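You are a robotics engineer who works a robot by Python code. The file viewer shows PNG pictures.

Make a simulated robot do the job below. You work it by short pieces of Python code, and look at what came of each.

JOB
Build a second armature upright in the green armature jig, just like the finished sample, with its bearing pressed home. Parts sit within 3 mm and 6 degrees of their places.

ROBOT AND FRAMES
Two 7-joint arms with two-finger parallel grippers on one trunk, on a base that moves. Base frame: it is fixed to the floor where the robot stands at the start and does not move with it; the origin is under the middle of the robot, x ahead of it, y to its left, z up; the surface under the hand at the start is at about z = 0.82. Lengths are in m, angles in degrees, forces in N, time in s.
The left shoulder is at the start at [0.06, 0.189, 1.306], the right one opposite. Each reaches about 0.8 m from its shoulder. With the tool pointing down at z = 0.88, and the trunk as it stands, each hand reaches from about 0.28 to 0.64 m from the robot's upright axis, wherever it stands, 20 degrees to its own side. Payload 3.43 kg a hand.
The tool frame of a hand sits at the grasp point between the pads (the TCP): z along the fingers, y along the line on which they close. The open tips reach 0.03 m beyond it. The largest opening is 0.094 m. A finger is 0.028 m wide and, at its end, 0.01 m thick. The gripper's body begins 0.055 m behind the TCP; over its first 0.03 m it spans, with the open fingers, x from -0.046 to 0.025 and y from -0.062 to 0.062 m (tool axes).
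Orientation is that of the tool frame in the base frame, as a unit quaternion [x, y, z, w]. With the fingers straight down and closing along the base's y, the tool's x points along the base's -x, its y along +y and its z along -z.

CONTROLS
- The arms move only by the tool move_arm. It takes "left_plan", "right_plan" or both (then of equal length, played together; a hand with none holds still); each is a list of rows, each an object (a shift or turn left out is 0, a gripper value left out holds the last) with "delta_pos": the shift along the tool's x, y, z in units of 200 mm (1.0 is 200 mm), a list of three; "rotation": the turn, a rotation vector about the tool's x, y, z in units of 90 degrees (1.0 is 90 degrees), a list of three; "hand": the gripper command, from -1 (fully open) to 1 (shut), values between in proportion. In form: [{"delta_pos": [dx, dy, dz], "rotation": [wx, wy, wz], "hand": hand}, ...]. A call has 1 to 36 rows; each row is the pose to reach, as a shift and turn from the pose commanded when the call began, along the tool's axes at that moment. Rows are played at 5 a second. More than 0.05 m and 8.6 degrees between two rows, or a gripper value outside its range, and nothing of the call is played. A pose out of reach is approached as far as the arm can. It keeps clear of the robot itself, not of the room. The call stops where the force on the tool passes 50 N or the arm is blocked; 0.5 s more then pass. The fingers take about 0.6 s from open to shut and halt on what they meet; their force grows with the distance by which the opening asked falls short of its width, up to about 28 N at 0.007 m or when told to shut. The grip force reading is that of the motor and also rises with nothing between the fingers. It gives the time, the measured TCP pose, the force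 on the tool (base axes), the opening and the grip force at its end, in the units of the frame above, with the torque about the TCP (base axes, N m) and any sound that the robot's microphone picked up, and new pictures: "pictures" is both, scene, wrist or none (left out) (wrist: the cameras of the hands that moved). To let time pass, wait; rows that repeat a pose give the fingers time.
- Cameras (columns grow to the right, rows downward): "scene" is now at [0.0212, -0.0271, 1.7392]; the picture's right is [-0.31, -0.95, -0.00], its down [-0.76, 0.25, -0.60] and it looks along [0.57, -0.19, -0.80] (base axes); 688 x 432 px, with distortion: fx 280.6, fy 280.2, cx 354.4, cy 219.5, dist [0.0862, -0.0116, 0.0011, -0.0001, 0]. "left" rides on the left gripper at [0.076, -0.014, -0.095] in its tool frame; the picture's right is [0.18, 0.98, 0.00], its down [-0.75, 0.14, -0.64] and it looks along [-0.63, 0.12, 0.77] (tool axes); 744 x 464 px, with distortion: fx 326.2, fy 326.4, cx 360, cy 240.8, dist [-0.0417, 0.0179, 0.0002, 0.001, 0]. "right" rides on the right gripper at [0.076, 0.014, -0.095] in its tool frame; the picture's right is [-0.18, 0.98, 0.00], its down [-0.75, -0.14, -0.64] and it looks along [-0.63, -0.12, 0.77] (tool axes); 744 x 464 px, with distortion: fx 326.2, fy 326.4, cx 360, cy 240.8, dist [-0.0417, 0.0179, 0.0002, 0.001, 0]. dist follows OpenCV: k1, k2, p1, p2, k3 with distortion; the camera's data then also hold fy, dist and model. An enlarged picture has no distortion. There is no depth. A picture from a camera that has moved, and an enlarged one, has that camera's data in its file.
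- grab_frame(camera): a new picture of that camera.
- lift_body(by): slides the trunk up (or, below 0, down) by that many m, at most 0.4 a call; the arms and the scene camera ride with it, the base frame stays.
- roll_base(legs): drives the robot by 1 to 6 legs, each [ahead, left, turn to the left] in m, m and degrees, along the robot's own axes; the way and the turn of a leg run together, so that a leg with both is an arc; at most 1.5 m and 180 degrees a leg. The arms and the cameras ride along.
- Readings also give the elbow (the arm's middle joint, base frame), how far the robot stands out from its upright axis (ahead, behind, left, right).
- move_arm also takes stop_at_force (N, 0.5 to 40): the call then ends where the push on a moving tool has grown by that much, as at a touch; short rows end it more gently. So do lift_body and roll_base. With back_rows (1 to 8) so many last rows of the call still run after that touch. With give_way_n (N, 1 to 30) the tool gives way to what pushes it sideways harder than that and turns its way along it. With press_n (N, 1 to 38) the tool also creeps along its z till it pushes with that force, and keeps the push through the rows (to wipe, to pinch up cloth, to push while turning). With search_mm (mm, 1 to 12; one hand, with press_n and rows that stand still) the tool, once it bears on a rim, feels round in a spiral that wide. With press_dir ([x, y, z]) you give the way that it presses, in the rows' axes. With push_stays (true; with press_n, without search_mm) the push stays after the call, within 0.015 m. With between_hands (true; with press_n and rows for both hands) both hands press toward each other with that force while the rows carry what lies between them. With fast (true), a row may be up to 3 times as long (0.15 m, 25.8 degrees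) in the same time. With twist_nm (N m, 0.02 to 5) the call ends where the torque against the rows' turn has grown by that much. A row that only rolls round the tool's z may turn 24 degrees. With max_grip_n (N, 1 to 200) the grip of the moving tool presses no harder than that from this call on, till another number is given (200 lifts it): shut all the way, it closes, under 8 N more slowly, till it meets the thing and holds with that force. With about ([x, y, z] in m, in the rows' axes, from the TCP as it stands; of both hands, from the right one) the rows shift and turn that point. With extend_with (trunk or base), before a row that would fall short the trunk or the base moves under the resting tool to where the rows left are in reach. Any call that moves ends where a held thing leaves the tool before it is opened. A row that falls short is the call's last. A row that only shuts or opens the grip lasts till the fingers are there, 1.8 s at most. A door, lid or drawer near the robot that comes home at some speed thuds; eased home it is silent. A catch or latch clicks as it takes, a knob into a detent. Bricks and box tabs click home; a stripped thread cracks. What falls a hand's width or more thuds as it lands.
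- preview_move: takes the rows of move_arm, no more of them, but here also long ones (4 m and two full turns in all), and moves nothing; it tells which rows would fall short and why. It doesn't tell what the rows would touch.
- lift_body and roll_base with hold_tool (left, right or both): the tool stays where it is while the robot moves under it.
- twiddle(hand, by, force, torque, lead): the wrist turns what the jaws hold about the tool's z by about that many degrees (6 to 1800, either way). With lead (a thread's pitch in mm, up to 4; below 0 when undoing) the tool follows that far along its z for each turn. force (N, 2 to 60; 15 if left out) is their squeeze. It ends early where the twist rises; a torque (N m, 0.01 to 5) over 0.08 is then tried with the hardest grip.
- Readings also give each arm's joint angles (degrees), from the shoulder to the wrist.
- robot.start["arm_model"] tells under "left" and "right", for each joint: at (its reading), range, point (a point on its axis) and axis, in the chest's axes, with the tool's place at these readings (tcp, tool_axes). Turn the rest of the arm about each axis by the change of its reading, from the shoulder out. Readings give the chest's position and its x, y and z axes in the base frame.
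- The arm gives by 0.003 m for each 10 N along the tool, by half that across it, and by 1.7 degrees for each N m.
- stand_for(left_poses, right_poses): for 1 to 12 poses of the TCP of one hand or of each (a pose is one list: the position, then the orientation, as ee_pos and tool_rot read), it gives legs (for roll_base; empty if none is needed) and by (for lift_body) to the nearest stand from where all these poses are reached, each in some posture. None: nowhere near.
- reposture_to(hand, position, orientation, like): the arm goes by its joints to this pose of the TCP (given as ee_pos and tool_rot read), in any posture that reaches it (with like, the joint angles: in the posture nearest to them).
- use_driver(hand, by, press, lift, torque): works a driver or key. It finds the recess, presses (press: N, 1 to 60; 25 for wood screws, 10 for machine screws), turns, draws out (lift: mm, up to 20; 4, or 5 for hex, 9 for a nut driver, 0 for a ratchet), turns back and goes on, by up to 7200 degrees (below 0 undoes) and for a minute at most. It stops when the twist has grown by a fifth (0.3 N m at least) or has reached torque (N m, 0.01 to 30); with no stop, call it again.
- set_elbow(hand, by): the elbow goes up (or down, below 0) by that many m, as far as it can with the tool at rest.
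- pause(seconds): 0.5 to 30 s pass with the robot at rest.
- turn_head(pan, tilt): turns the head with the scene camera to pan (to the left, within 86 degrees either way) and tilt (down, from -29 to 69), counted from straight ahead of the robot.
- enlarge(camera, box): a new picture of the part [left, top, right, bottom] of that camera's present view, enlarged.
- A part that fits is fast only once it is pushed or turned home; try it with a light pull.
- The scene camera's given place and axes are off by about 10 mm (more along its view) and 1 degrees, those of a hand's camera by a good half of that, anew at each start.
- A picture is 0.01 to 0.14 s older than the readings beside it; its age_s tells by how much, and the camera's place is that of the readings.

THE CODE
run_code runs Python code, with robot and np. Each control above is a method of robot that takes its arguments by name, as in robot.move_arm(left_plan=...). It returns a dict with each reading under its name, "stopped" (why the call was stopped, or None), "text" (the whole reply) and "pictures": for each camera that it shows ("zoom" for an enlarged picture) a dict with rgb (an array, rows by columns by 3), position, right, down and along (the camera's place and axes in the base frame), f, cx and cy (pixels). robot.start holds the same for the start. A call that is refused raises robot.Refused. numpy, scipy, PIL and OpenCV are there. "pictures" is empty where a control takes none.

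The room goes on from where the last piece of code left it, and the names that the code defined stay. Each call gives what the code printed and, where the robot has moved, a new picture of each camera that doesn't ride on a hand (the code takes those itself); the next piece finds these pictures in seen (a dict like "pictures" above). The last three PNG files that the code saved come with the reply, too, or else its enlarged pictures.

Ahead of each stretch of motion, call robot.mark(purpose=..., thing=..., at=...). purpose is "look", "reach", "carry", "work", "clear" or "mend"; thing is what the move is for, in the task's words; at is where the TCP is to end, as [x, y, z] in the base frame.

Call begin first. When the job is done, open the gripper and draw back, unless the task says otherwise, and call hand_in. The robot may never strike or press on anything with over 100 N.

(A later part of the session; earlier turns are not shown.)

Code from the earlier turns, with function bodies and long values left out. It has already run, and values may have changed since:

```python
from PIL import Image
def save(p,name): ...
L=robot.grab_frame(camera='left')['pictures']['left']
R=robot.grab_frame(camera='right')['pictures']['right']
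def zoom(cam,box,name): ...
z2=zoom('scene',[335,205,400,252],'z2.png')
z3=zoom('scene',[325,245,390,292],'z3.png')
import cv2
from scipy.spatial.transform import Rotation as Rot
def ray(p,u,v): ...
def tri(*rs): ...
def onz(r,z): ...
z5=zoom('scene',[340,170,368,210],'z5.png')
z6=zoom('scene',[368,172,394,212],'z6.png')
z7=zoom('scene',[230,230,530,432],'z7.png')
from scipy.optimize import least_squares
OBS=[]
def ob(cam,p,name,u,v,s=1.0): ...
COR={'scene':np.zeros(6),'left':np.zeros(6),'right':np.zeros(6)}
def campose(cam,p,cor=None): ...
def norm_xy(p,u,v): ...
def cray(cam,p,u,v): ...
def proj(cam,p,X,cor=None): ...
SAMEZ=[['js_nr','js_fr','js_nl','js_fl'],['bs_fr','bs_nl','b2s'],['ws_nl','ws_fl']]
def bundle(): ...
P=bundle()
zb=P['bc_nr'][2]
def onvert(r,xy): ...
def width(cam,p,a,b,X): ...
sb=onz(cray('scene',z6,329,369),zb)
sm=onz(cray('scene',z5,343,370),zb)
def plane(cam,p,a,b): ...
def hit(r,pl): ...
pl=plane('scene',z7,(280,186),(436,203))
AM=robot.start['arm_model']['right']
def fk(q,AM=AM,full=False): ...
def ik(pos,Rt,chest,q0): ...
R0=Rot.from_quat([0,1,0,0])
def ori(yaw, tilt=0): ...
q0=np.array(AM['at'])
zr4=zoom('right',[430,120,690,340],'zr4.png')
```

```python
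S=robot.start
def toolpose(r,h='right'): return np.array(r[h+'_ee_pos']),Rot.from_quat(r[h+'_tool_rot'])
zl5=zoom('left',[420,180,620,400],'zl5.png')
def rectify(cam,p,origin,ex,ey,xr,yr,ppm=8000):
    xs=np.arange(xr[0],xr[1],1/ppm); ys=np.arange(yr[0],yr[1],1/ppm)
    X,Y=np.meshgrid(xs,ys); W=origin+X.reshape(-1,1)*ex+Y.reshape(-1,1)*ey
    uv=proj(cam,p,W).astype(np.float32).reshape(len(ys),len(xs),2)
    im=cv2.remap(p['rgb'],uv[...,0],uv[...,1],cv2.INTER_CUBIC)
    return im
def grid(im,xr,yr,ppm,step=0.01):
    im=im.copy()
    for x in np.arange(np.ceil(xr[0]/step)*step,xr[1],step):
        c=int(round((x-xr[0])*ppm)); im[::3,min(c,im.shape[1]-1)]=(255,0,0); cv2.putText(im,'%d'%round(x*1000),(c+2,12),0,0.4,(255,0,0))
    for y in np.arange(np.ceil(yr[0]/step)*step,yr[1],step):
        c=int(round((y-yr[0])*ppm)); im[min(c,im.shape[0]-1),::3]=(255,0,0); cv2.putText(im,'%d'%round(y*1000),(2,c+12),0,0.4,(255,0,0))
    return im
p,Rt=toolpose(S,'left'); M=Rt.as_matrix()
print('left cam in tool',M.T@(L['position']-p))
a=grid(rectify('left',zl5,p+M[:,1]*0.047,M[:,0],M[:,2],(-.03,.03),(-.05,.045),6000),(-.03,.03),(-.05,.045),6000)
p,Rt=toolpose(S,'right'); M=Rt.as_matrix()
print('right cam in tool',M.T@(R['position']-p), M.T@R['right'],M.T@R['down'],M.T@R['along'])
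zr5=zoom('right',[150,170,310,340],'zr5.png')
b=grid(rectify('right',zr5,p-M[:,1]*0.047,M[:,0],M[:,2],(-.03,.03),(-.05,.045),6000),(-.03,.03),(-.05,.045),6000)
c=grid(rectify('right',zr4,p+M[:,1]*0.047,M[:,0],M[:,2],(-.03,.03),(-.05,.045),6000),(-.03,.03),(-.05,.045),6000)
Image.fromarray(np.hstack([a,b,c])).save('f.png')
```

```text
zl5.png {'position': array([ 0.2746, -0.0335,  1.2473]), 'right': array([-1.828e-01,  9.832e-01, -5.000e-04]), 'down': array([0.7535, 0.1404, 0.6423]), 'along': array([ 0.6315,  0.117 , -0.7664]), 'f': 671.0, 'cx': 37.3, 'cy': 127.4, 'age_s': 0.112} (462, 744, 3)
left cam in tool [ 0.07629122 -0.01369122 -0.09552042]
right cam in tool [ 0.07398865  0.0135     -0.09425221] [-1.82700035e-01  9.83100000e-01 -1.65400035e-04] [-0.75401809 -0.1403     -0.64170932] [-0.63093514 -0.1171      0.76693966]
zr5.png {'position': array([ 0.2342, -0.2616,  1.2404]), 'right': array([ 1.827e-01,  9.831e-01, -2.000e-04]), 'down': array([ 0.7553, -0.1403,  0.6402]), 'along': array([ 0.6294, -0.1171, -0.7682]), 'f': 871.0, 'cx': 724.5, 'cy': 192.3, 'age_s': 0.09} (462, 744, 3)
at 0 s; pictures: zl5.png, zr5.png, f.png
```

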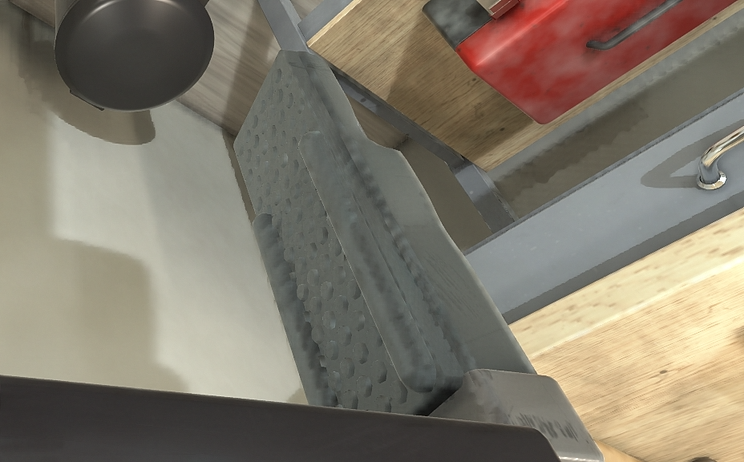

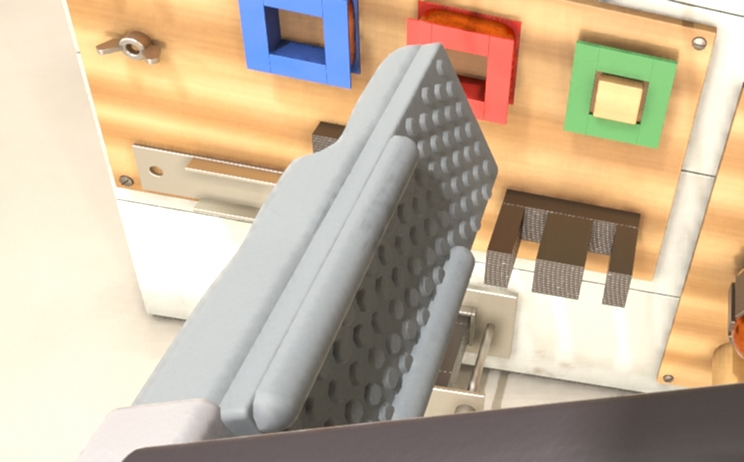

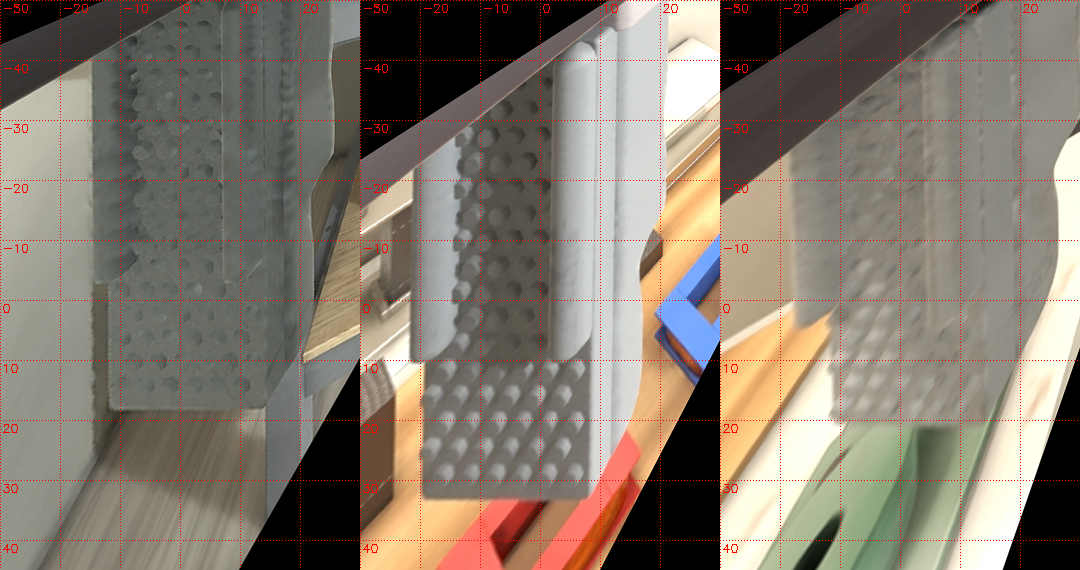

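```python
r=robot.grab_frame(camera='right'); print(r['text']); print(r.keys())
print({k:v for k,v in r['pictures']['right'].items() if k!='rgb'})
print(S['pictures'].keys())
for c in S['pictures']: print(c,{k:v for k,v in S['pictures'][c].items() if k!='rgb'})
print(S['right_ee_pos'],S['right_tool_rot'])
fa=zoom('right',[205,178,295,275],'fa.png')
fb=zoom('right',[455,138,545,235],'fb.png')
```

```text
taken
dict_keys(['stopped', 'text', 'taken', 'pictures'])
{'position': array([ 0.2342, -0.2616,  1.2404]), 'right': array([ 1.827e-01,  9.831e-01, -2.000e-04]), 'down': array([ 0.7553, -0.1403,  0.6402]), 'along': array([ 0.6294, -0.1171, -0.7682]), 'f': 326.2, 'cx': 360.0, 'cy': 240.8, 'fy': 326.4, 'dist': array([-0.0417,  0.0179,  0.0002,  0.001 ,  0.    ]), 'model': 'radial', 'age_s': 0.09}
dict_keys(['scene', 'right', 'left'])
scene {'position': array([ 0.0212, -0.0271,  1.7392]), 'right': array([-3.080e-01, -9.514e-01, -5.000e-04]), 'down': array([-0.7583,  0.2458, -0.6038]), 'along': array([ 0.5746, -0.1856, -0.7971]), 'f': 280.6, 'cx': 354.4, 'cy': 219.5, 'fy': 280.2, 'dist': array([ 0.0862, -0.0116,  0.0011, -0.0001,  0.    ]), 'model': 'radial', 'age_s': 0.093}
right {'position': array([ 0.2342, -0.2616,  1.2404]), 'right': array([ 1.827e-01,  9.831e-01, -2.000e-04]), 'down': array([ 0.7553, -0.1403,  0.6402]), 'along': array([ 0.6294, -0.1171, -0.7682]), 'f': 326.2, 'cx': 360.0, 'cy': 240.8, 'fy': 326.4, 'dist': array([-0.0417,  0.0179,  0.0002,  0.001 ,  0.    ]), 'model': 'radial', 'age_s': 0.09}
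left {'position': array([ 0.2746, -0.0335,  1.2473]), 'right': array([-1.828e-01,  9.832e-01, -5.000e-04]), 'down': array([0.7535, 0.1404, 0.6423]), 'along': array([ 0.6315,  0.117 , -0.7664]), 'f': 326.2, 'cx': 360.0, 'cy': 240.8, 'fy': 326.4, 'dist': array([-0.0417,  0.0179,  0.0002,  0.001 ,  0.    ]), 'model': 'radial', 'age_s': 0.112}
[0.308, -0.2751, 1.146] [0.0, 1.0, 0.0, -0.001]
fa.png {'position': array([ 0.2342, -0.2616,  1.2404]), 'right': array([ 1.827e-01,  9.831e-01, -2.000e-04]), 'down': array([ 0.7553, -0.1403,  0.6402]), 'along': array([ 0.6294, -0.1171, -0.7682]), 'f': 1537.5, 'cx': 894.9, 'cy': 298.9, 'age_s': 0.09} (462, 744, 3)
fb.png {'position': array([ 0.2342, -0.2616,  1.2404]), 'right': array([ 1.827e-01,  9.831e-01, -2.000e-04]), 'down': array([ 0.7553, -0.1403,  0.6402]), 'along': array([ 0.6294, -0.1171, -0.7682]), 'f': 1532.2, 'cx': -291.8, 'cy': 489.2, 'age_s': 0.09} (462, 744, 3)
at 0 s; pictures: fa.png, fb.png
```

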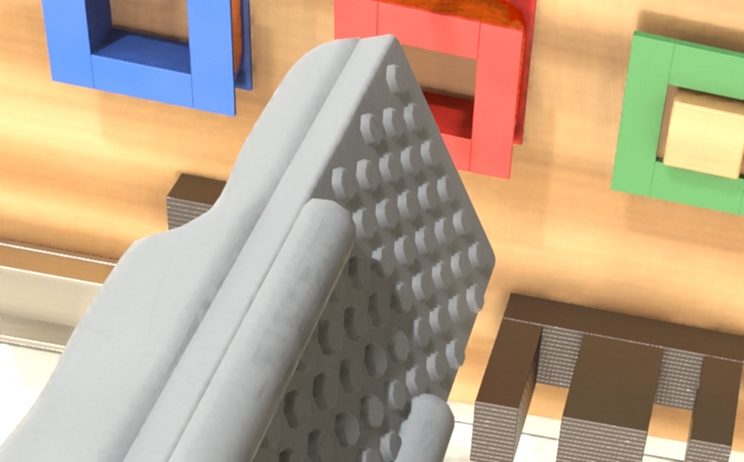

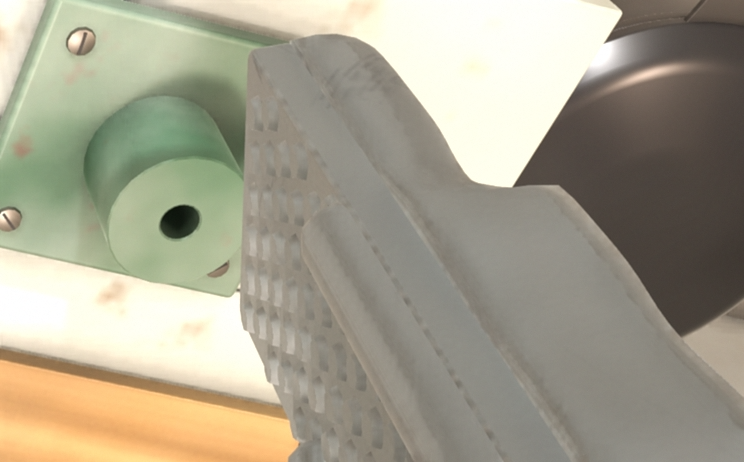

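```python
robot.mark(purpose='reach',thing='shaft',at=[0.719,-0.347,0.955])
r=robot.roll_base(legs=[[0.057,-0.06,15]])
print(r['text']); CUR=r
L1=robot.grab_frame(camera='left')['pictures']['left']; save(L1,'L1.png')
R1=robot.grab_frame(camera='right')['pictures']['right']; save(R1,'R1.png')
def camtool(r,pic,h='right'):
    p,Rt=toolpose(r,h); M=Rt.as_matrix(); print(h,'cam in tool',(M.T@(pic['position']-p)).round(4),(M.T@pic['right']).round(4),(M.T@pic['along']).round(4))
camtool(r,R1); camtool(r,L1,'left')
```

```text
time: 1.8
left_ee_pos: [0.4075, 0.0226, 1.1524]
left_tool_rot: [-0.132, 0.991, 0.0, -0.002]
left_wrist_force: [-0.1, 0.1, -0.5]
left_torque: [-0.02, 0.02, -0.01]
left_gripper_width: 0.094
left_grasp_force: 0.1
left_joint angles: [-35.6, 18.8, 18.3, 108.6, 0.1, 34.3, 35.5]
left_elbow: [0.236, 0.086, 1.5609]
right_ee_pos: [0.4375, -0.2365, 1.1457]
right_tool_rot: [-0.133, 0.991, 0.001, -0.002]
right_wrist_force: [0.0, 0.0, 0.3]
right_torque: [0.02, -0.02, 0.0]
right_gripper_width: 0.094
right_grasp_force: 0.1
right_joint angles: [19.2, 8.9, 18.2, 130.4, 0.1, 22.5, -19.2]
right_elbow: [0.3007, -0.2254, 1.588]
trunk travel left (down, up): [-0.878, 0.112]
robot x, y, heading: [0.0628, -0.0522, 15.4]
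stands out: [0.407, 0.248, 0.279, 0.339]
chest position: [0.0682, -0.0531, 1.3054]
chest axes: [[0.9648, 0.2631, -0.0021], [-0.2631, 0.9648, 0.0012], [0.0024, -0.0006, 1.0]]
head pan, tilt: [-17.9, 52.8]
right cam in tool [ 0.0764  0.0142 -0.0945] [-1.856e-01  9.826e-01  3.000e-04] [-0.6294 -0.1191  0.7679]
left cam in tool [ 0.0753 -0.0144 -0.0945] [0.1855 0.9826 0.0011] [-0.6331  0.1187  0.7649]
at 2 s; pictures: scene, L1.png, R1.png
```

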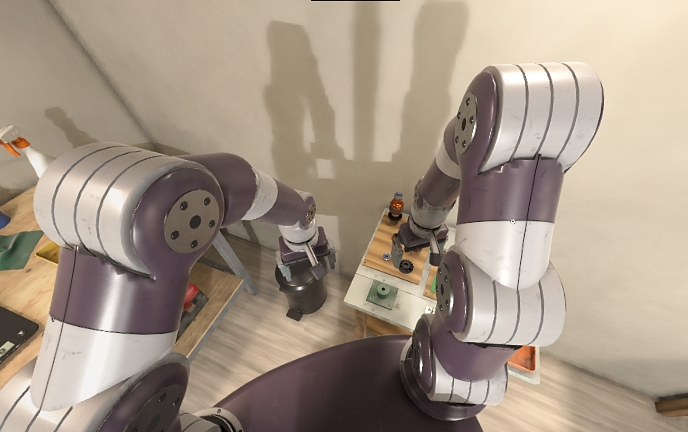

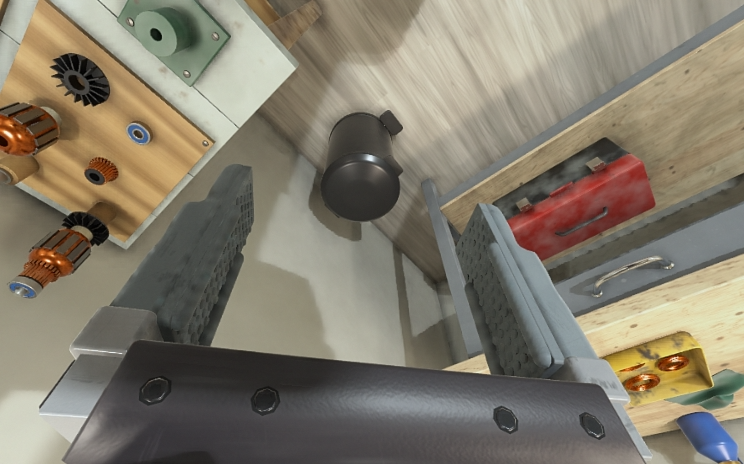

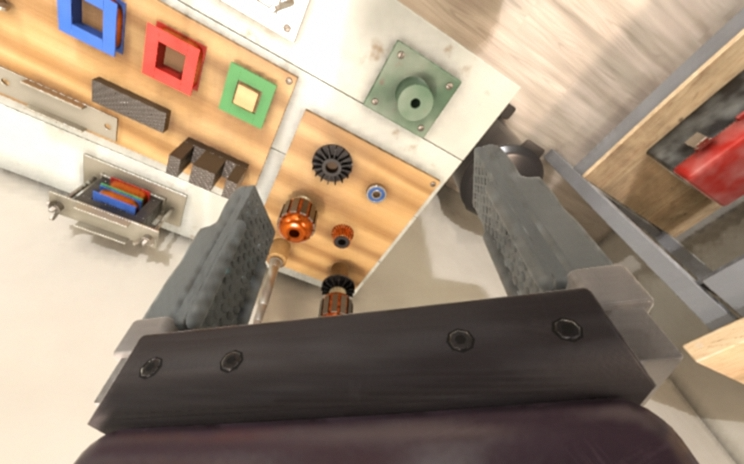

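```python
from scipy.ndimage import map_coordinates, gaussian_filter
def zoom_at(cam,full,X,rad):
    o,Rm=campose(cam,full); dep=((X-o)@Rm)[2]; u,v=proj(cam,full,X)[0]
    H,W=full['rgb'].shape[:2]
    if dep<0.01 or not(3<u<W-3 and 3<v<H-3): return None
    h=max(rad/dep*full['f']*np.linalg.norm(X-o)/dep,16)
    box=[int(max(u-h,0)),int(max(v-h,0)),int(min(u+h,W)),int(min(v+h,H))]
    return robot.enlarge(camera=cam,box=box)['pictures']['zoom']
EX=np.array([1.,0,0]);EY=np.array([0,1.,0]);EZ=np.array([0,0,1.])
def fitcircle(cam,z,X,r,search=0.004,dr=0.12,ex=EX,ey=-EY,arc=None):
    half=r*1.25+search; N=200; ppm=N/(2*half)
    im=rectify(cam,z,X,ex,ey,(-half,half-1e-9),(-half,half-1e-9),ppm)[:N,:N]
    g=gaussian_filter(np.sqrt(im.astype(float)+10),(1,1,0)); gy,gx=np.gradient(g,axis=(0,1))
    th=np.linspace(0,2*np.pi,72,endpoint=False) if arc is None else np.radians(np.linspace(*arc,60)); c,s=np.cos(th),np.sin(th)
    def score(cx,cy,rr,order=1):
        xs=np.asarray(cx)[...,None]+np.asarray(rr)[...,None]*c; ys=np.asarray(cy)[...,None]+np.asarray(rr)[...,None]*s; e=0
        for k in range(3):
            e=e+(map_coordinates(gx[...,k],[ys,xs],order=order)*c+map_coordinates(gy[...,k],[ys,xs],order=order)*s)**2
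        return (e**0.3).mean(-1)
    a=np.arange(N/2-search*ppm,N/2+search*ppm,2.0); rs=np.arange(r*(1-dr)*ppm,r*(1+dr)*ppm+0.01,1.5)
    A,B,C=np.meshgrid(a,a,rs); sc=score(A,B,C,0); i=np.unravel_index(sc.argmax(),sc.shape); b=np.array([A[i],B[i],C[i]])
    for st in [0.6,0.2]:
        d=np.arange(-3,4)*st; A,B,C=np.meshgrid(b[0]+d,b[1]+d,b[2]+d); sc=score(A,B,C); i=np.unravel_index(sc.argmax(),sc.shape); b=np.array([A[i],B[i],C[i]])
    Xc=X+(b[0]/ppm-half)*ex+(b[1]/ppm-half)*ey
    v=np.ascontiguousarray(im.copy())
    for t in th[::2]: v[int(np.clip(round(b[1]+b[2]*np.sin(t)),0,N-1)),int(np.clip(round(b[0]+b[2]*np.cos(t)),0,N-1))]=(255,0,255)
    cv2.drawMarker(v,(int(round(b[0])),int(round(b[1]))),(255,0,255),0,8)
    return Xc,b[2]/ppm,proj(cam,z,Xc)[0],v
RAD={'jig':.0053,'fan':.0078,'core':.0073,'comm':.0063,'brg':.0122,'sbrg':.0122}
def montage(ims,name,n=6):
    while len(ims)%n: ims=ims+[np.zeros_like(ims[0])]
    Image.fromarray(np.vstack([np.hstack(ims[i:i+n]) for i in range(0,len(ims),n)])).save(name)
def survey(cam,names,fname,search=0.005):
    full=robot.grab_frame(camera=cam)['pictures'][cam]; out={}; ims=[]
    for n in names:
        r=RAD.get(n,.0040); z=zoom_at(cam,full,P[n],r*1.3+search)
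        if z is None: continue
        Xc,rr,uv,v=fitcircle(cam,z,P[n],r,search,dr=0.08); out[n]=(z,uv)
        cv2.putText(v,n,(2,14),0,0.5,(255,0,0)); ims.append(v); print(cam,n,((Xc-P[n])[:2]*1000).round(1),'r',round(rr*1000,2))
    montage(ims,fname); return out
P['sbrg']=np.array([0.7618,-0.2473,0.9977])
NAMES=['jig','js_nr','js_fr','js_nl','js_fl','fan','core','comm','brg','sbrg','bs_nl','bs_fr','b2s','ws_fl']
sv={}
for cam in ['scene','left','right']: sv[cam]=survey(cam,NAMES,'m_%s.png'%cam,0.007)
```

```text
scene jig [0.  0.7] r 5.26
scene js_nr [-0.2  0.5] r 4.11
scene js_fr [0.2 0.3] r 3.68
scene js_nl [0.2 0.4] r 3.7
scene js_fl [0.2 0.4] r 3.7
scene fan [ 0.3 -0. ] r 8.35
scene core [ 3.3 -3.7] r 6.72
scene comm [-0.3  0.6] r 6.18
scene brg [-0.   0.3] r 12.02
scene sbrg [0.3 0.9] r 11.85
scene bs_nl [0.8 0.6] r 3.7
scene bs_fr [-6.7  2.8] r 3.39
scene b2s [ 0.7 -0.2] r 3.73
scene ws_fl [-0.1  0.3] r 4.06
left jig [0.  1.4] r 5.31
left js_fr [0.3 0.7] r 3.7
left js_nl [-0.3  1.3] r 4.15
left js_fl [0.  1.2] r 4.2
left fan [0.5 1.4] r 8.25
left comm [0.2 1.2] r 6.24
left brg [0.3 0.7] r 11.94
left sbrg [-0.2  2.3] r 11.65
left bs_nl [1.  1.5] r 3.7
right jig [-0.6  0.4] r 5.26
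right js_nr [-0.1  0.8] r 3.73
right js_fr [-0.2  0.7] r 3.72
right js_nl [-0.1  0.7] r 3.68
right js_fl [0.1 0.6] r 3.73
right fan [-0.9  0.6] r 8.42
right core [-1.8  0.6] r 7.17
right comm [-1.4  0.3] r 6.21
right brg [-0.7  0.5] r 11.98
right sbrg [-1.3  6.5] r 11.62
right bs_nl [0.7 0.5] r 3.7
right bs_fr [0.5 1.4] r 4.34
right b2s [-0.3  1.1] r 4.06
right ws_fl [-0.2  1.5] r 4.04
at 2 s; pictures: m_scene.png, m_left.png, m_right.png
```

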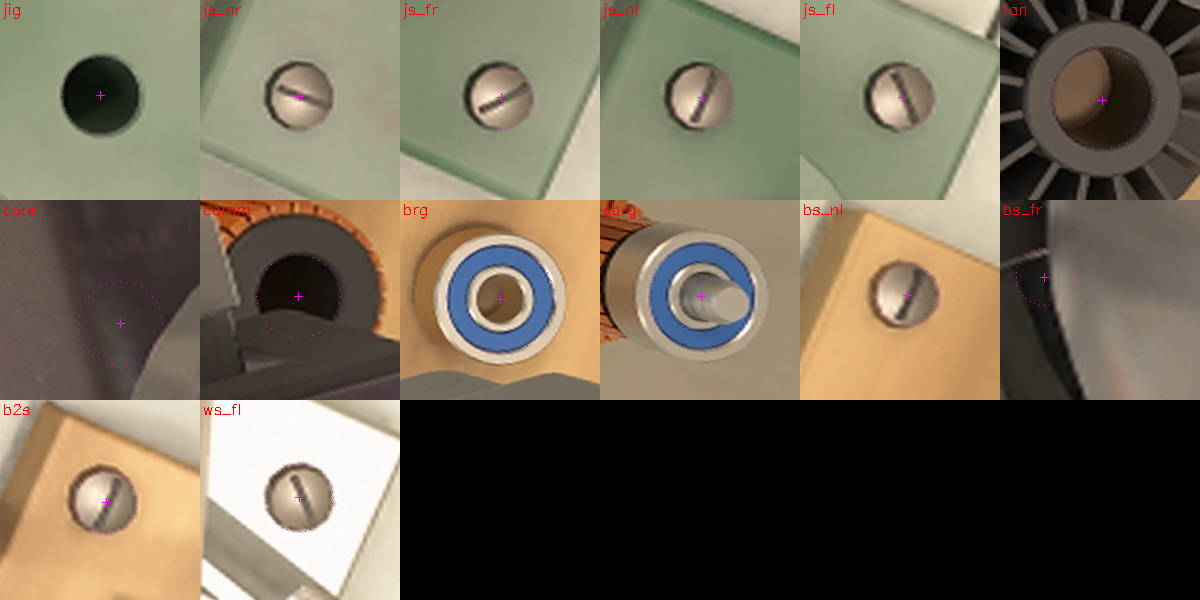

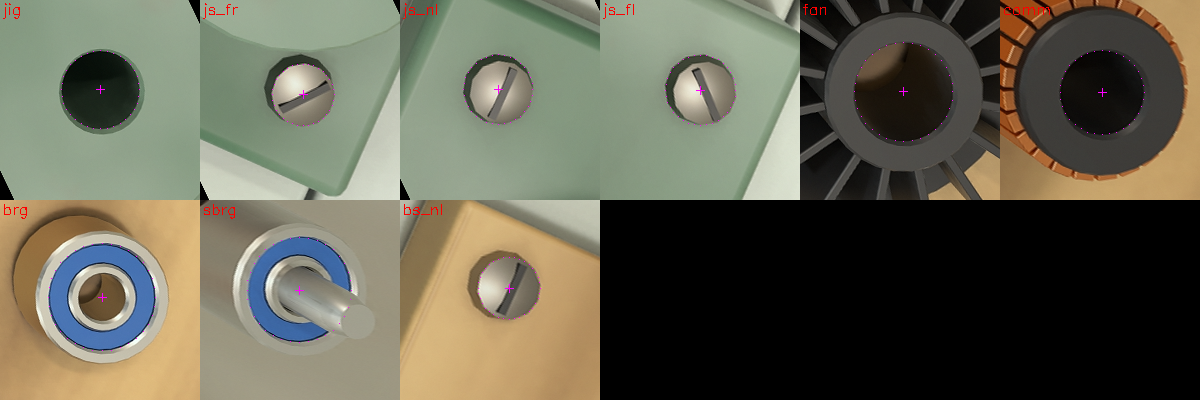

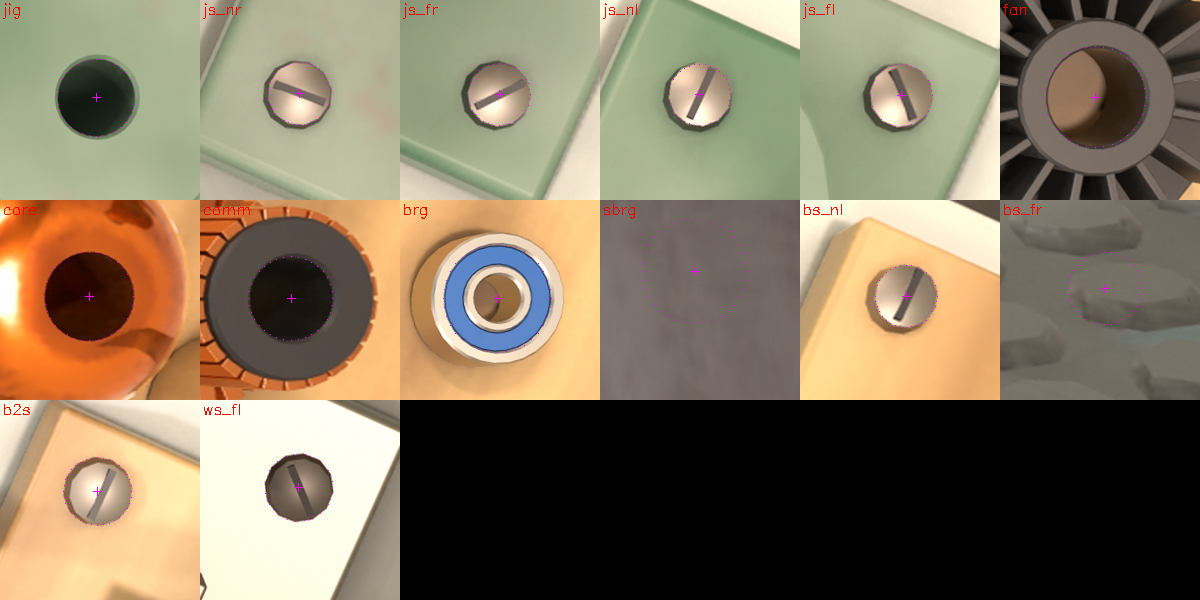

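```python
bad={'scene':['core','bs_fr'],'left':[],'right':['sbrg','bs_fr']}
def addsv(cam,s,bad=()):
    for n,(z,uv) in s.items():
        if n not in bad: ob(cam,z,n,uv[0],uv[1])
for cam in sv: addsv(cam,sv[cam],bad[cam])
a=np.radians(10.6); b=np.radians(40)
MP=np.array([0.0757,0.0141,-0.0948]); mr=np.array([-np.sin(a),np.cos(a),0]); ma=np.array([-np.sin(b)*np.cos(a),-np.sin(b)*np.sin(a),np.cos(b)]); md=np.cross(ma,mr)
MR=np.array([mr,md,ma]).T
def intool(p):
    q=dict(p); q.update(position=MP,right=mr,down=md,along=ma); return q
def tool_from_cam(p):
    Rm=np.array([p['right'],p['down'],p['along']]).T; Rt=Rot.from_matrix(Rm@MR.T); return np.array(p['position'])-Rt.apply(MP),Rt
FING=[(intool(fa),(1,-1,0.094),395,36),(intool(fa),(-1,-1,0.094),495,259),(intool(fb),(1,1,0.094),249,50),(intool(fb),(-1,1,0.094),241,322)]
FIX=[]  # (name, axis, value, sigma)
def bundle(verbose=True):
    names=sorted({o[2] for o in OBS}); cams=['scene','left','right']
    key=lambda o:(o[0],)+tuple(np.round(o[1]['position'],4))+tuple(np.round(o[1]['along'],4))
    views=sorted({key(o) for o in OBS}); vi=np.array([views.index(key(o)) for o in OBS]); ci=np.array([cams.index(o[0]) for o in OBS]); pi=np.array([names.index(o[2]) for o in OBS])
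    Z={c:np.zeros(6) for c in cams}
    O=np.array([campose(o[0],o[1],Z)[0] for o in OBS]); RM=np.array([campose(o[0],o[1],Z)[1] for o in OBS])
    xy=np.array([norm_xy(o[1],o[3],o[4]) for o in OBS]); sp=np.array([o[5]/o[1]['f'] for o in OBS])
    nv=len(views); k0=21; k1=k0+6*nv
    def f(x):
        C=x[:18].reshape(3,6); V=x[k0:k1].reshape(nv,6); X=x[k1:].reshape(-1,3); D=C[ci]+V[vi]
        q=np.einsum('ni,nij->nj',X[pi]-O,RM)-D[:,:3]; q=Rot.from_rotvec(-D[:,3:]).apply(q)
        r=[((q[:,:2]/q[:,2:]-xy)/np.hypot(sp,0.00025/q[:,2])[:,None]).ravel()]
        for i,k in enumerate([1,.55,.55]): r+=[C[i,:3]/(0.008*k),C[i,3:]/np.radians(0.8*k)]
        r+=[(V[:,:3]/0.0005).ravel(),(V[:,3:]/np.radians(0.08)).ravel()]
        for g in SAMEZ:
            r.append([(X[names.index(a)][2]-X[names.index(g[0])][2])/0.0003 for a in g[1:]])
        for n,ax,val,s in FIX: r.append([(X[names.index(n)][ax]-val)/s])
        r.append(x[18:21]/0.0006)
        for p,(sx,sy,w),u,v in FING:
            Xf=np.array([sx*(0.014+x[18]),sy*(w/2+0.0008+x[19]),0.03+x[20]])
            r.append((proj('right',p,Xf,{'right':C[2]})[0]-[u,v])/(p['f']*0.0015))
        return np.concatenate(r)
    x0=np.r_[np.ravel([COR[c] for c in cams]),np.zeros(3+6*nv),np.ravel([P[n] for n in names])]
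    s=least_squares(f,x0,x_scale=0.001); sd=np.sqrt(np.diag(np.linalg.pinv(s.jac.T@s.jac)))
    for i,c in enumerate(cams):
        COR[c]=s.x[6*i:6*i+6]; print(c,(COR[c][:3]*1000).round(1),np.degrees(COR[c][3:]).round(2),'sd',(sd[6*i:6*i+3]*1000).round(1),np.degrees(sd[6*i+3:6*i+6]).round(2))
    for i,n in enumerate(names):
        P[n]=s.x[k1+3*i:k1+3*i+3]
        if verbose: print(n,P[n].round(4),(sd[k1+3*i:k1+3*i+3]*1000).round(1))
    print('rms',np.sqrt(np.mean(s.fun[:2*len(OBS)]**2)).round(2),'finger',(s.x[18:21]*1000).round(2),s.fun[-2*len(FING):].round(1))
    global VIEWC
    VIEWC=dict(zip(views,s.x[k0:k1].reshape(nv,6)))
    for v,c in VIEWC.items():
        if verbose: print(v[0],np.array(v[1:4]),(c[:3]*1000).round(1),np.degrees(c[3:]).round(2))
    e=np.abs(s.fun[:2*len(OBS)]).reshape(-1,2).max(1)
    print('outliers',[(i,OBS[i][0],OBS[i][2],round(e[i],1)) for i in np.where(e>2.5)[0]])
bundle()
zs=zoom('left',[0,195,120,305],'zs.png')
zc=zoom('left',[0,45,160,195],'zc.png')
zq=zoom('right',[240,190,380,330],'zq.png')
```

```text
scene [ 8.1  3.  -3.7] [ 0.17 -0.97 -0.45] sd [3.2 3.3 3.5] [0.23 0.21 0.15]
left [-1.4 -7.5  0.6] [ 0.01 -0.16  0.21] sd [1.6 1.5 1.9] [0.2  0.2  0.16]
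right [-1.1  0.9 -1.8] [ 0.51 -0.45 -0.39] sd [0.7 0.7 1.5] [0.19 0.23 0.12]
b2s [ 0.4607 -0.3235  0.8298] [1.7 1.5 2.9]
bc_nr [ 0.4942 -0.3052  0.8274] [2.2 1.8 3.7]
brg [ 0.6018 -0.2044  0.8366] [2.4 1.4 2.9]
bs_fr [ 0.7327 -0.4032  0.8299] [3.4 2.3 2.9]
bs_nl [ 0.5821 -0.1247  0.8299] [2.3 1.4 2.9]
comm [ 0.6817 -0.2496  0.8525] [2.9 1.6 3. ]
core [ 0.6317 -0.3127  0.9017] [2.6 1.5 2.8]
fan [ 0.562  -0.2693  0.8419] [2.1 1.4 2.9]
jig [ 0.4632 -0.1775  0.868 ] [1.6 1.1 2.6]
js_fl [ 0.5031 -0.1581  0.8314] [1.8 1.2 2.8]
js_fr [ 0.4755 -0.2201  0.8315] [1.7 1.2 2.8]
js_nl [ 0.4504 -0.1346  0.8315] [1.6 1.2 2.8]
js_nr [ 0.4228 -0.1966  0.8314] [1.5 1.1 2.8]
sbrg [ 0.7629 -0.251   0.9917] [3.2 1.6 2.5]
stud [ 0.3843 -0.318   0.9134] [1.3 1.1 2.5]
tc_nl [ 0.4561 -0.0457  0.7994] [ 9.1  1.5 20. ]
ws_fl [ 0.4074 -0.3239  0.8263] [1.5 1.3 2.9]
ws_nl [ 0.364  -0.3045  0.8263] [1.4 1.2 2.9]
rms 0.35 finger [-0.13 -0.06 -0.06] [-0.4 -0.9  0.5  1.7  0.5  0.8 -0.6 -1.7]
left [ 0.2746 -0.0335  1.2473] [ 0.1  0.1 -0.1] [-0.02 -0.   -0.02]
left [ 0.339  -0.011   1.2472] [-0.1 -0.2  0.1] [ 0.02 -0.    0.02]
right [ 0.2342 -0.2616  1.2404] [-0.1  0.   0. ] [ 0.   -0.04  0.05]
right [ 0.3605 -0.2431  1.2405] [0.2 0.1 0. ] [ 0.01  0.03 -0.03]
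scene [ 0.0212 -0.0271  1.7392] [ 0.1 -0.  -0. ] [ 0.01  0.01 -0.01]
scene [ 0.094  -0.0724  1.7392] [-0.   0.1  0. ] [-0.01 -0.02  0.01]
outliers []
zs.png {'position': array([ 0.339 , -0.011 ,  1.2472]), 'right': array([-4.362e-01,  8.998e-01,  2.000e-04]), 'down': array([0.6905, 0.3346, 0.6413]), 'along': array([ 0.5769,  0.2799, -0.7673]), 'f': 1334.7, 'cx': 1630.1, 'cy': 192.6, 'age_s': 0.106} (462, 744, 3)
zc.png {'position': array([ 0.339 , -0.011 ,  1.2472]), 'right': array([-4.362e-01,  8.998e-01,  2.000e-04]), 'down': array([0.6905, 0.3346, 0.6413]), 'along': array([ 0.5769,  0.2799, -0.7673]), 'f': 974.8, 'cx': 1193.6, 'cy': 600.6, 'age_s': 0.106} (462, 744, 3)
zq.png {'position': array([ 0.3605, -0.2431,  1.2405]), 'right': array([-0.0801,  0.9968,  0.0015]), 'down': array([0.768 , 0.0609, 0.6375]), 'along': array([ 0.6353,  0.0522, -0.7705]), 'f': 1068.2, 'cx': 537.4, 'cy': 167.4, 'age_s': 0.085} (462, 744, 3)
at 2 s; pictures: zs.png, zc.png, zq.png
```

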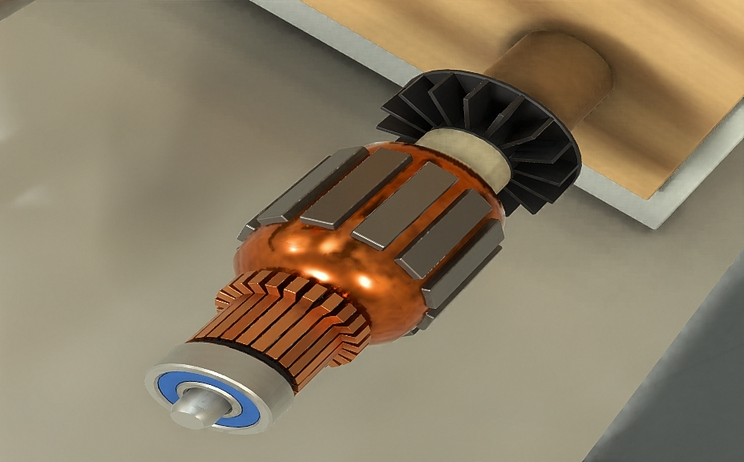

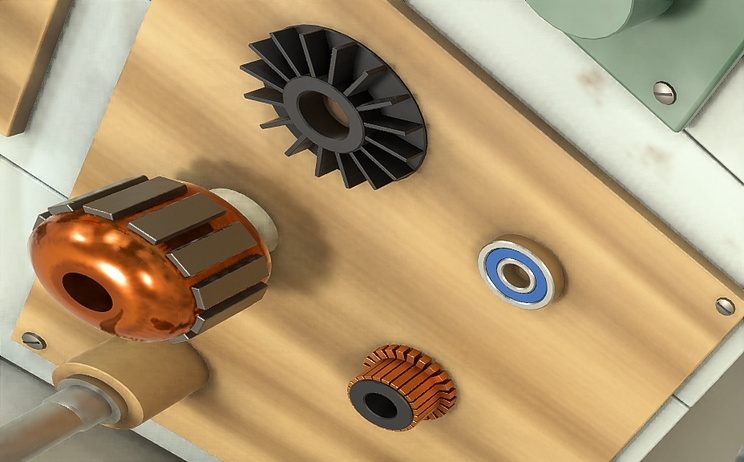

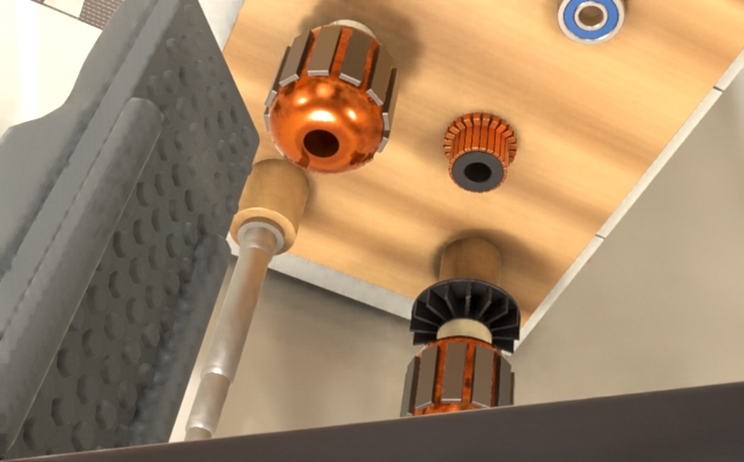

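```python
from scipy.spatial.transform import Slerp
print(tri(cray('scene',z6,335,303),cray('left',zc,87,401),cray('right',zq,261,238)))
sx=tri(cray('scene',z6,335,303),cray('left',zc,87,401),cray('right',zq,261,238))[0]
print(onvert(cray('scene',z6,359,53),sx[:2]))
def now():
    return tool_from_cam(robot.grab_frame(camera='right')['pictures']['right'])
def hv(w): return float(np.clip(1-2*w/0.094,-1,1))
def make_rows(wps,v=0.2,w=36,hand=None,blend=0.03,start=None,minrows=2,ramp=0.5):
    p0,R0_=start or now()
    ps=[p0]+[np.array(a[0],float) for a in wps]; Rs=[R0_]
    for a in wps: Rs.append(a[1] if a[1] is not None else Rs[-1])
    d=[max(np.linalg.norm(ps[i+1]-ps[i])/v,np.degrees((Rs[i].inv()*Rs[i+1]).magnitude())/w,1e-4) for i in range(len(wps))]
    T=np.r_[0,np.cumsum(d)]; tot=T[-1]; ta=min(ramp,tot); n=max(int(np.ceil((tot+ta)/0.2)),minrows)
    tt=np.linspace(0,tot+ta,n+1)[1:]
    s=np.where(tt<ta,tt**2/(2*ta),np.where(tt>tot,tot-(tot+ta-tt)**2/(2*ta),tt-ta/2)); s=np.clip(s,0,tot)
    sl=Slerp(T,Rot.concatenate(Rs)); ps=np.array(ps); rows=[]; poses=[]
    for k,si in enumerate(s):
        b=min(blend/v,si,tot-si); ss=np.clip(np.linspace(si-b,si+b,11),0,tot)
        p=np.array([np.interp(ss,T,ps[:,j]).mean() for j in range(3)]); Rk=sl(ss).mean()
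        row={'delta_pos':[float(x) for x in R0_.inv().apply(p-p0)/0.2],'rotation':[float(x) for x in (R0_.inv()*Rk).as_rotvec()/(np.pi/2)]}
        if hand is not None:
            h=hand((k+1)/n) if callable(hand) else hand
            if h is not None: row['hand']=h
        rows.append(row); poses.append((p,Rk))
    return rows,poses
def report(r):
    global CUR; CUR=r
    p,Rt=now(); M=Rt.as_matrix()
    print('t',r['time'],'stopped',r['stopped'],'| pos',p.round(4),'read',r['right_ee_pos'],'z',M[:,2].round(3),'y',M[:,1].round(3))
    print('  F',r['right_wrist_force'],'T',r['right_torque'],'w',r['right_gripper_width'],'g',r['right_grasp_force'],'q',r['right_joint angles'],'chest z',r['chest position'][2])
    ex=[l for l in r['text'].split('\n') if not l.startswith(('time','left_','right_','trunk','robot x','stands','chest','head'))]
    if ex: print('  ',ex)
def go(wps,v=0.2,w=36,hand=None,blend=0.03,minrows=2,**kw):
    rows,_=make_rows(wps,v,w,hand,blend,minrows=minrows); r=robot.move_arm(right_plan=rows,**kw); report(r); return r
def prev(wps,**kw):
    rows,_=make_rows(wps,**kw); print(len(rows),robot.preview_move(right_plan=rows)['text'])
Os=ori(-14,10); G=np.array([sx[0],sx[1],0.951]); fw=np.array([np.cos(np.radians(-14)),np.sin(np.radians(-14)),0])
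prev([(G-fw*0.03+EZ*0.06,Os),(G,Os),(G+EZ*0.05,Os),(G+EZ*0.10-fw*0.03,Os),([0.463,-0.1775,1.03],ori(8,10))])
```

```text
(array([ 0.7159, -0.3501,  0.8711]), [0.8, 0.8, 0.4])
[ 0.7159 -0.3501  1.0004]
22 every row is in reach
at 2 s; pictures: scene
```

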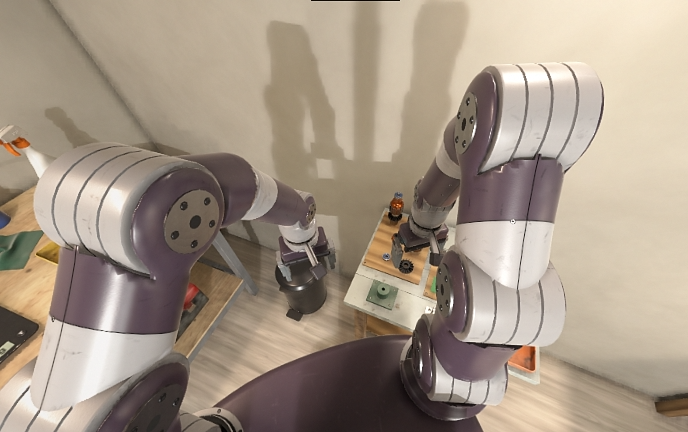

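```python
G=np.array([sx[0],sx[1],0.954])
robot.mark(purpose='reach',thing='shaft',at=G.tolist())
r=go([(G-fw*0.03+EZ*0.055,Os)],hand=lambda t:hv(0.094-0.044*min(1,t*1.5)),pictures='wrist')
R2=r['pictures']['right']; save(R2,'R2.png')
s2=survey('right',['core','comm','brg','fan','bs_fr'],'m.png')
```

```text
t 5.1 stopped None | pos [ 0.685  -0.3424  1.012 ] read [0.6857, -0.3412, 1.0127] z [ 0.174 -0.037 -0.984] y [0.238 0.971 0.005]
  F [0.1, 0.4, -0.2] T [0.0, -0.03, -0.02] w 0.049 g 0.1 q [28.8, 59.4, 10.3, 72.9, 0.5, 27.0, -0.2] chest z 1.3055
   ["right joints allow a turn about the tool's z of: [170.0, -170.0]"]
right bs_fr [ 3.7 -3.2] r 3.74
at 5 s; pictures: scene, R2.png, m.png
```

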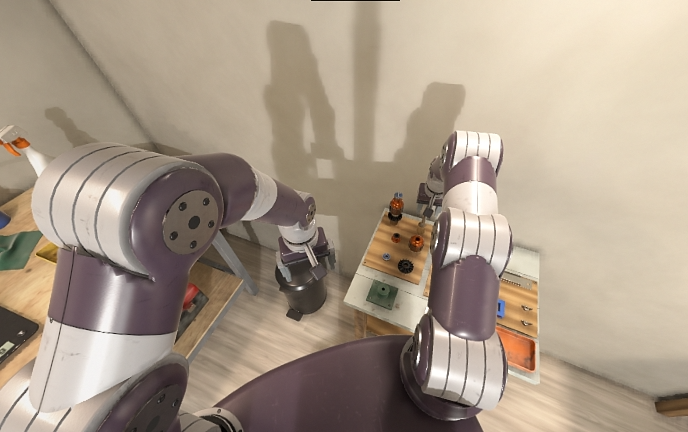

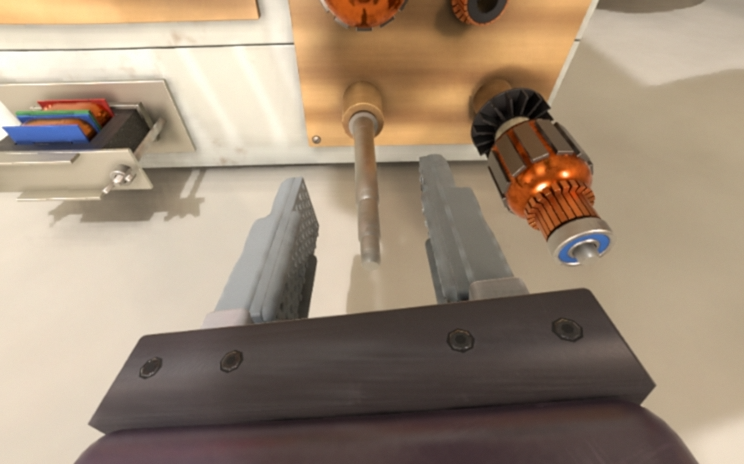

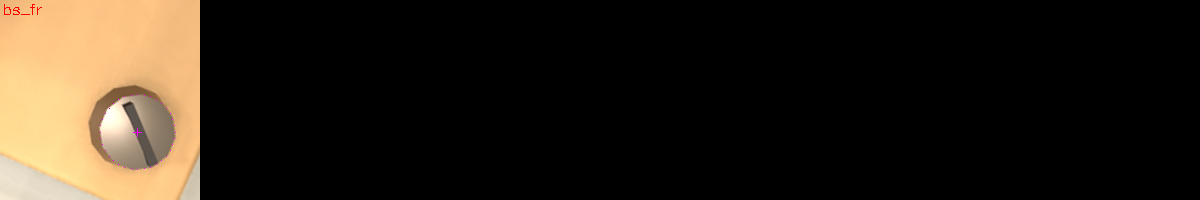

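```python
addsv('right',s2)
za=zoom('right',[290,78,450,272],'za.png')
zb_=zoom('right',[460,70,625,275],'zb.png')
zd=zoom('scene',[385,188,440,252],'zd.png')
```

```text
za.png {'position': array([ 0.5995, -0.3074,  1.0919]), 'right': array([0.4095, 0.9115, 0.0381]), 'down': array([ 0.5742, -0.29  ,  0.7656]), 'along': array([ 0.7089, -0.2917, -0.6422]), 'f': 769.1, 'cx': 348.3, 'cy': 388.0, 'age_s': 0.085} (462, 744, 3)
zb.png {'position': array([ 0.5995, -0.3074,  1.0919]), 'right': array([0.4095, 0.9115, 0.0381]), 'down': array([ 0.5742, -0.29  ,  0.7656]), 'along': array([ 0.7089, -0.2917, -0.6422]), 'f': 719.5, 'cx': -37.2, 'cy': 385.0, 'age_s': 0.085} (462, 744, 3)
zd.png {'position': array([ 0.0933, -0.0728,  1.7392]), 'right': array([-4.690e-02, -9.989e-01, -8.000e-04]), 'down': array([-0.7967,  0.0378, -0.6032]), 'along': array([ 0.6025, -0.0277, -0.7976]), 'f': 1901.2, 'cx': -47.1, 'cy': 213.3, 'age_s': 0.088} (433, 688, 3)
at 5 s; pictures: za.png, zb.png, zd.png
```

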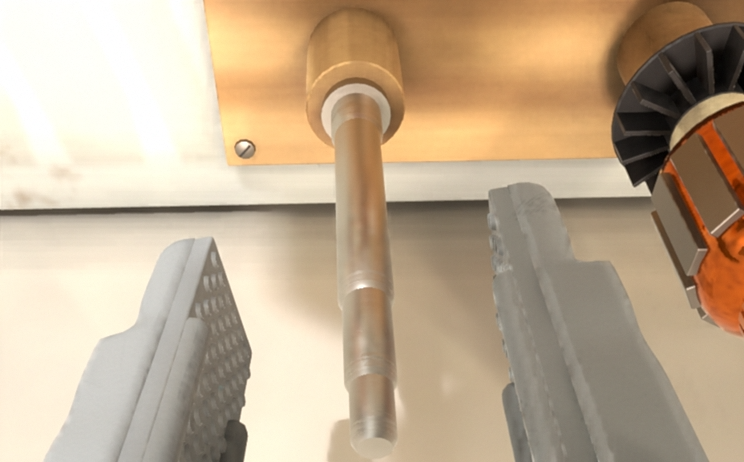

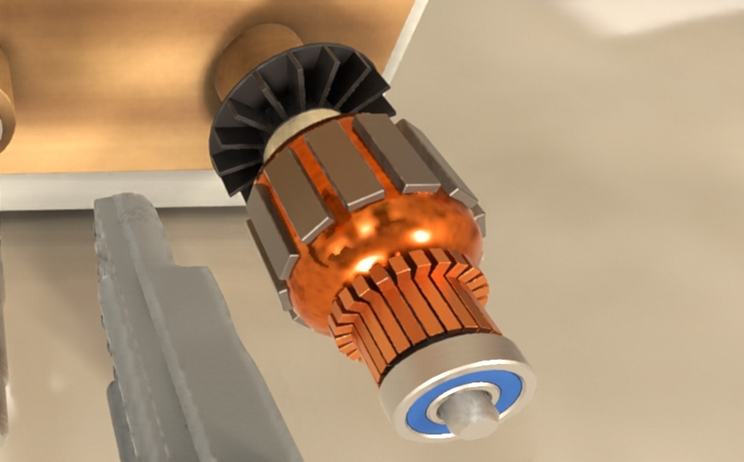

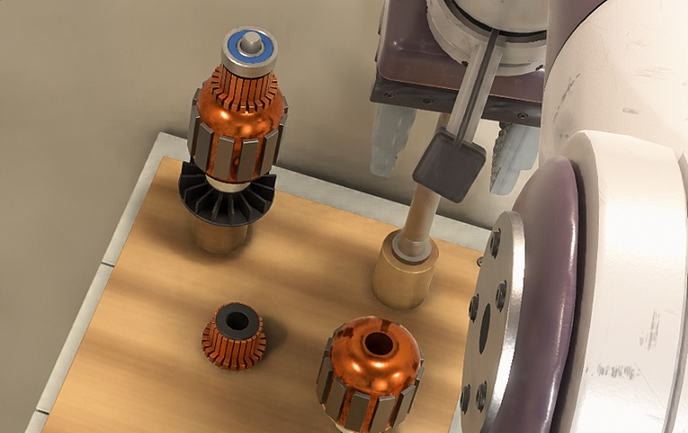

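```python
P['stip']=np.array([.763,-.251,1.0]); P['tip0']=np.array([.716,-.35,1.0]); P['collar0']=np.array([.716,-.35,.871])
ob('right',zb_,'stip',475,429.5); ob('left',zs,'stip',191,417); ob('scene',z5,'stip',337,49); ob('scene',zd,'stip',253,37.5)
ob('right',za,'tip0',374,448); ob('scene',z6,'tip0',359,53)
ob('right',za,'collar0',356,117.5,2); ob('scene',z6,'collar0',335,302,2); ob('left',zc,'collar0',87,401,2); ob('right',zq,'collar0',261,238,2); ob('scene',zd,'collar0',412,245,2)
ob('scene',zd,'core',379,344); ob('scene',zd,'comm',237,322); ob('left',zc,'core',87,292); ob('left',zc,'bs_fr',33,341)
s3=survey('right',['sbrg'],'m.png',0.008); addsv('right',s3)
FING+=[(intool(za),(1,-1,0.0495),213,237),(intool(za),(-1,-1,0.0495),251,350),(intool(za),(1,1,0.0495),489,188)]
bundle()
p,Rt=now()
for n in ['tip0','collar0']: print(n,Rt.inv().apply(P[n]-p))
```

```text
right sbrg [ 2.9 -2. ] r 12.01
scene [ 5.4  6.7 -5.1] [ 0.47 -0.73 -0.47] sd [2.6 2.7 2.1] [0.16 0.16 0.12]
left [-1.8 -8.1  1.3] [-0.16 -0.34  0.16] sd [1.2 1.4 1.4] [0.15 0.14 0.14]
right [-0.   0.7 -1.6] [ 0.34 -0.83 -0.46] sd [0.4 0.5 1. ] [0.12 0.14 0.1 ]
b2s [ 0.4626 -0.3262  0.8284] [0.8 0.8 1.7]
bc_nr [ 0.4963 -0.3079  0.8262] [1.5 1.3 2.9]
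brg [ 0.6044 -0.2069  0.8354] [1.2 0.7 1.8]
bs_fr [ 0.7372 -0.4076  0.8284] [1.4 1.  1.7]
bs_nl [ 0.5849 -0.1269  0.8283] [1.1 0.8 1.7]
collar0 [ 0.72  -0.354  0.87 ] [1.6 1.  2. ]
comm [ 0.6847 -0.2524  0.8516] [1.3 0.8 1.7]
core [ 0.6339 -0.3153  0.9014] [1.2 0.7 1.6]
fan [ 0.5644 -0.2719  0.8408] [1.  0.7 1.7]
jig [ 0.4649 -0.1793  0.8669] [0.9 0.7 1.6]
js_fl [ 0.5053 -0.1601  0.83  ] [1.  0.8 1.7]
js_fr [ 0.4776 -0.2223  0.8301] [0.9 0.7 1.7]
js_nl [ 0.4524 -0.1364  0.83  ] [0.9 0.8 1.7]
js_nr [ 0.4247 -0.1985  0.83  ] [0.8 0.7 1.7]
sbrg [ 0.7652 -0.2535  0.9919] [1.3 0.7 1.2]
stip [ 0.7663 -0.2537  0.998 ] [1.3 0.7 1.2]
stud [ 0.3853 -0.3196  0.9129] [0.8 0.7 1.7]
tc_nl [ 0.4572 -0.0473  0.8002] [ 8.9  1.1 19.4]
tip0 [ 0.72   -0.3539  0.9993] [3.5 1.5 3.1]
ws_fl [ 0.4089 -0.3262  0.8252] [0.8 0.8 1.9]
ws_nl [ 0.3654 -0.3065  0.8252] [0.8 0.8 1.9]
rms 0.38 finger [-0.29 -0.18 -0.12] [-0.  -1.3  0.8  0.1  0.2  0.5 -0.5 -2.9 -1.  -0.8  0.4  2.9  0.3  1.6]
left [ 0.2746 -0.0335  1.2473] [ 0.2  0.1 -0. ] [-0.03  0.01 -0.01]
left [ 0.339  -0.011   1.2472] [-0.2 -0.2  0.1] [ 0.02 -0.02  0.01]
right [ 0.2342 -0.2616  1.2404] [-0.1  0.1 -0.1] [-0.01 -0.04  0.06]
right [ 0.3605 -0.2431  1.2405] [-0.1  0.2 -0. ] [-0.01 -0.   -0.06]
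right [ 0.5995 -0.3074  1.0919] [ 0.2 -0.2 -0. ] [0.04 0.01 0.02]
scene [ 0.0212 -0.0271  1.7392] [ 0.  -0.  -0.1] [0.01 0.   0.  ]
scene [ 0.0933 -0.0728  1.7392] [-0. -0.  0.] [ 0.   -0.01 -0.01]
scene [ 0.094  -0.0724  1.7392] [0.  0.  0.1] [-0.01  0.    0.01]
outliers []
tip0 [-0.03390857 -0.00291249  0.01902178]
collar0 [-0.01100033 -0.00373443  0.14622747]
at 5 s; pictures: m.png
```

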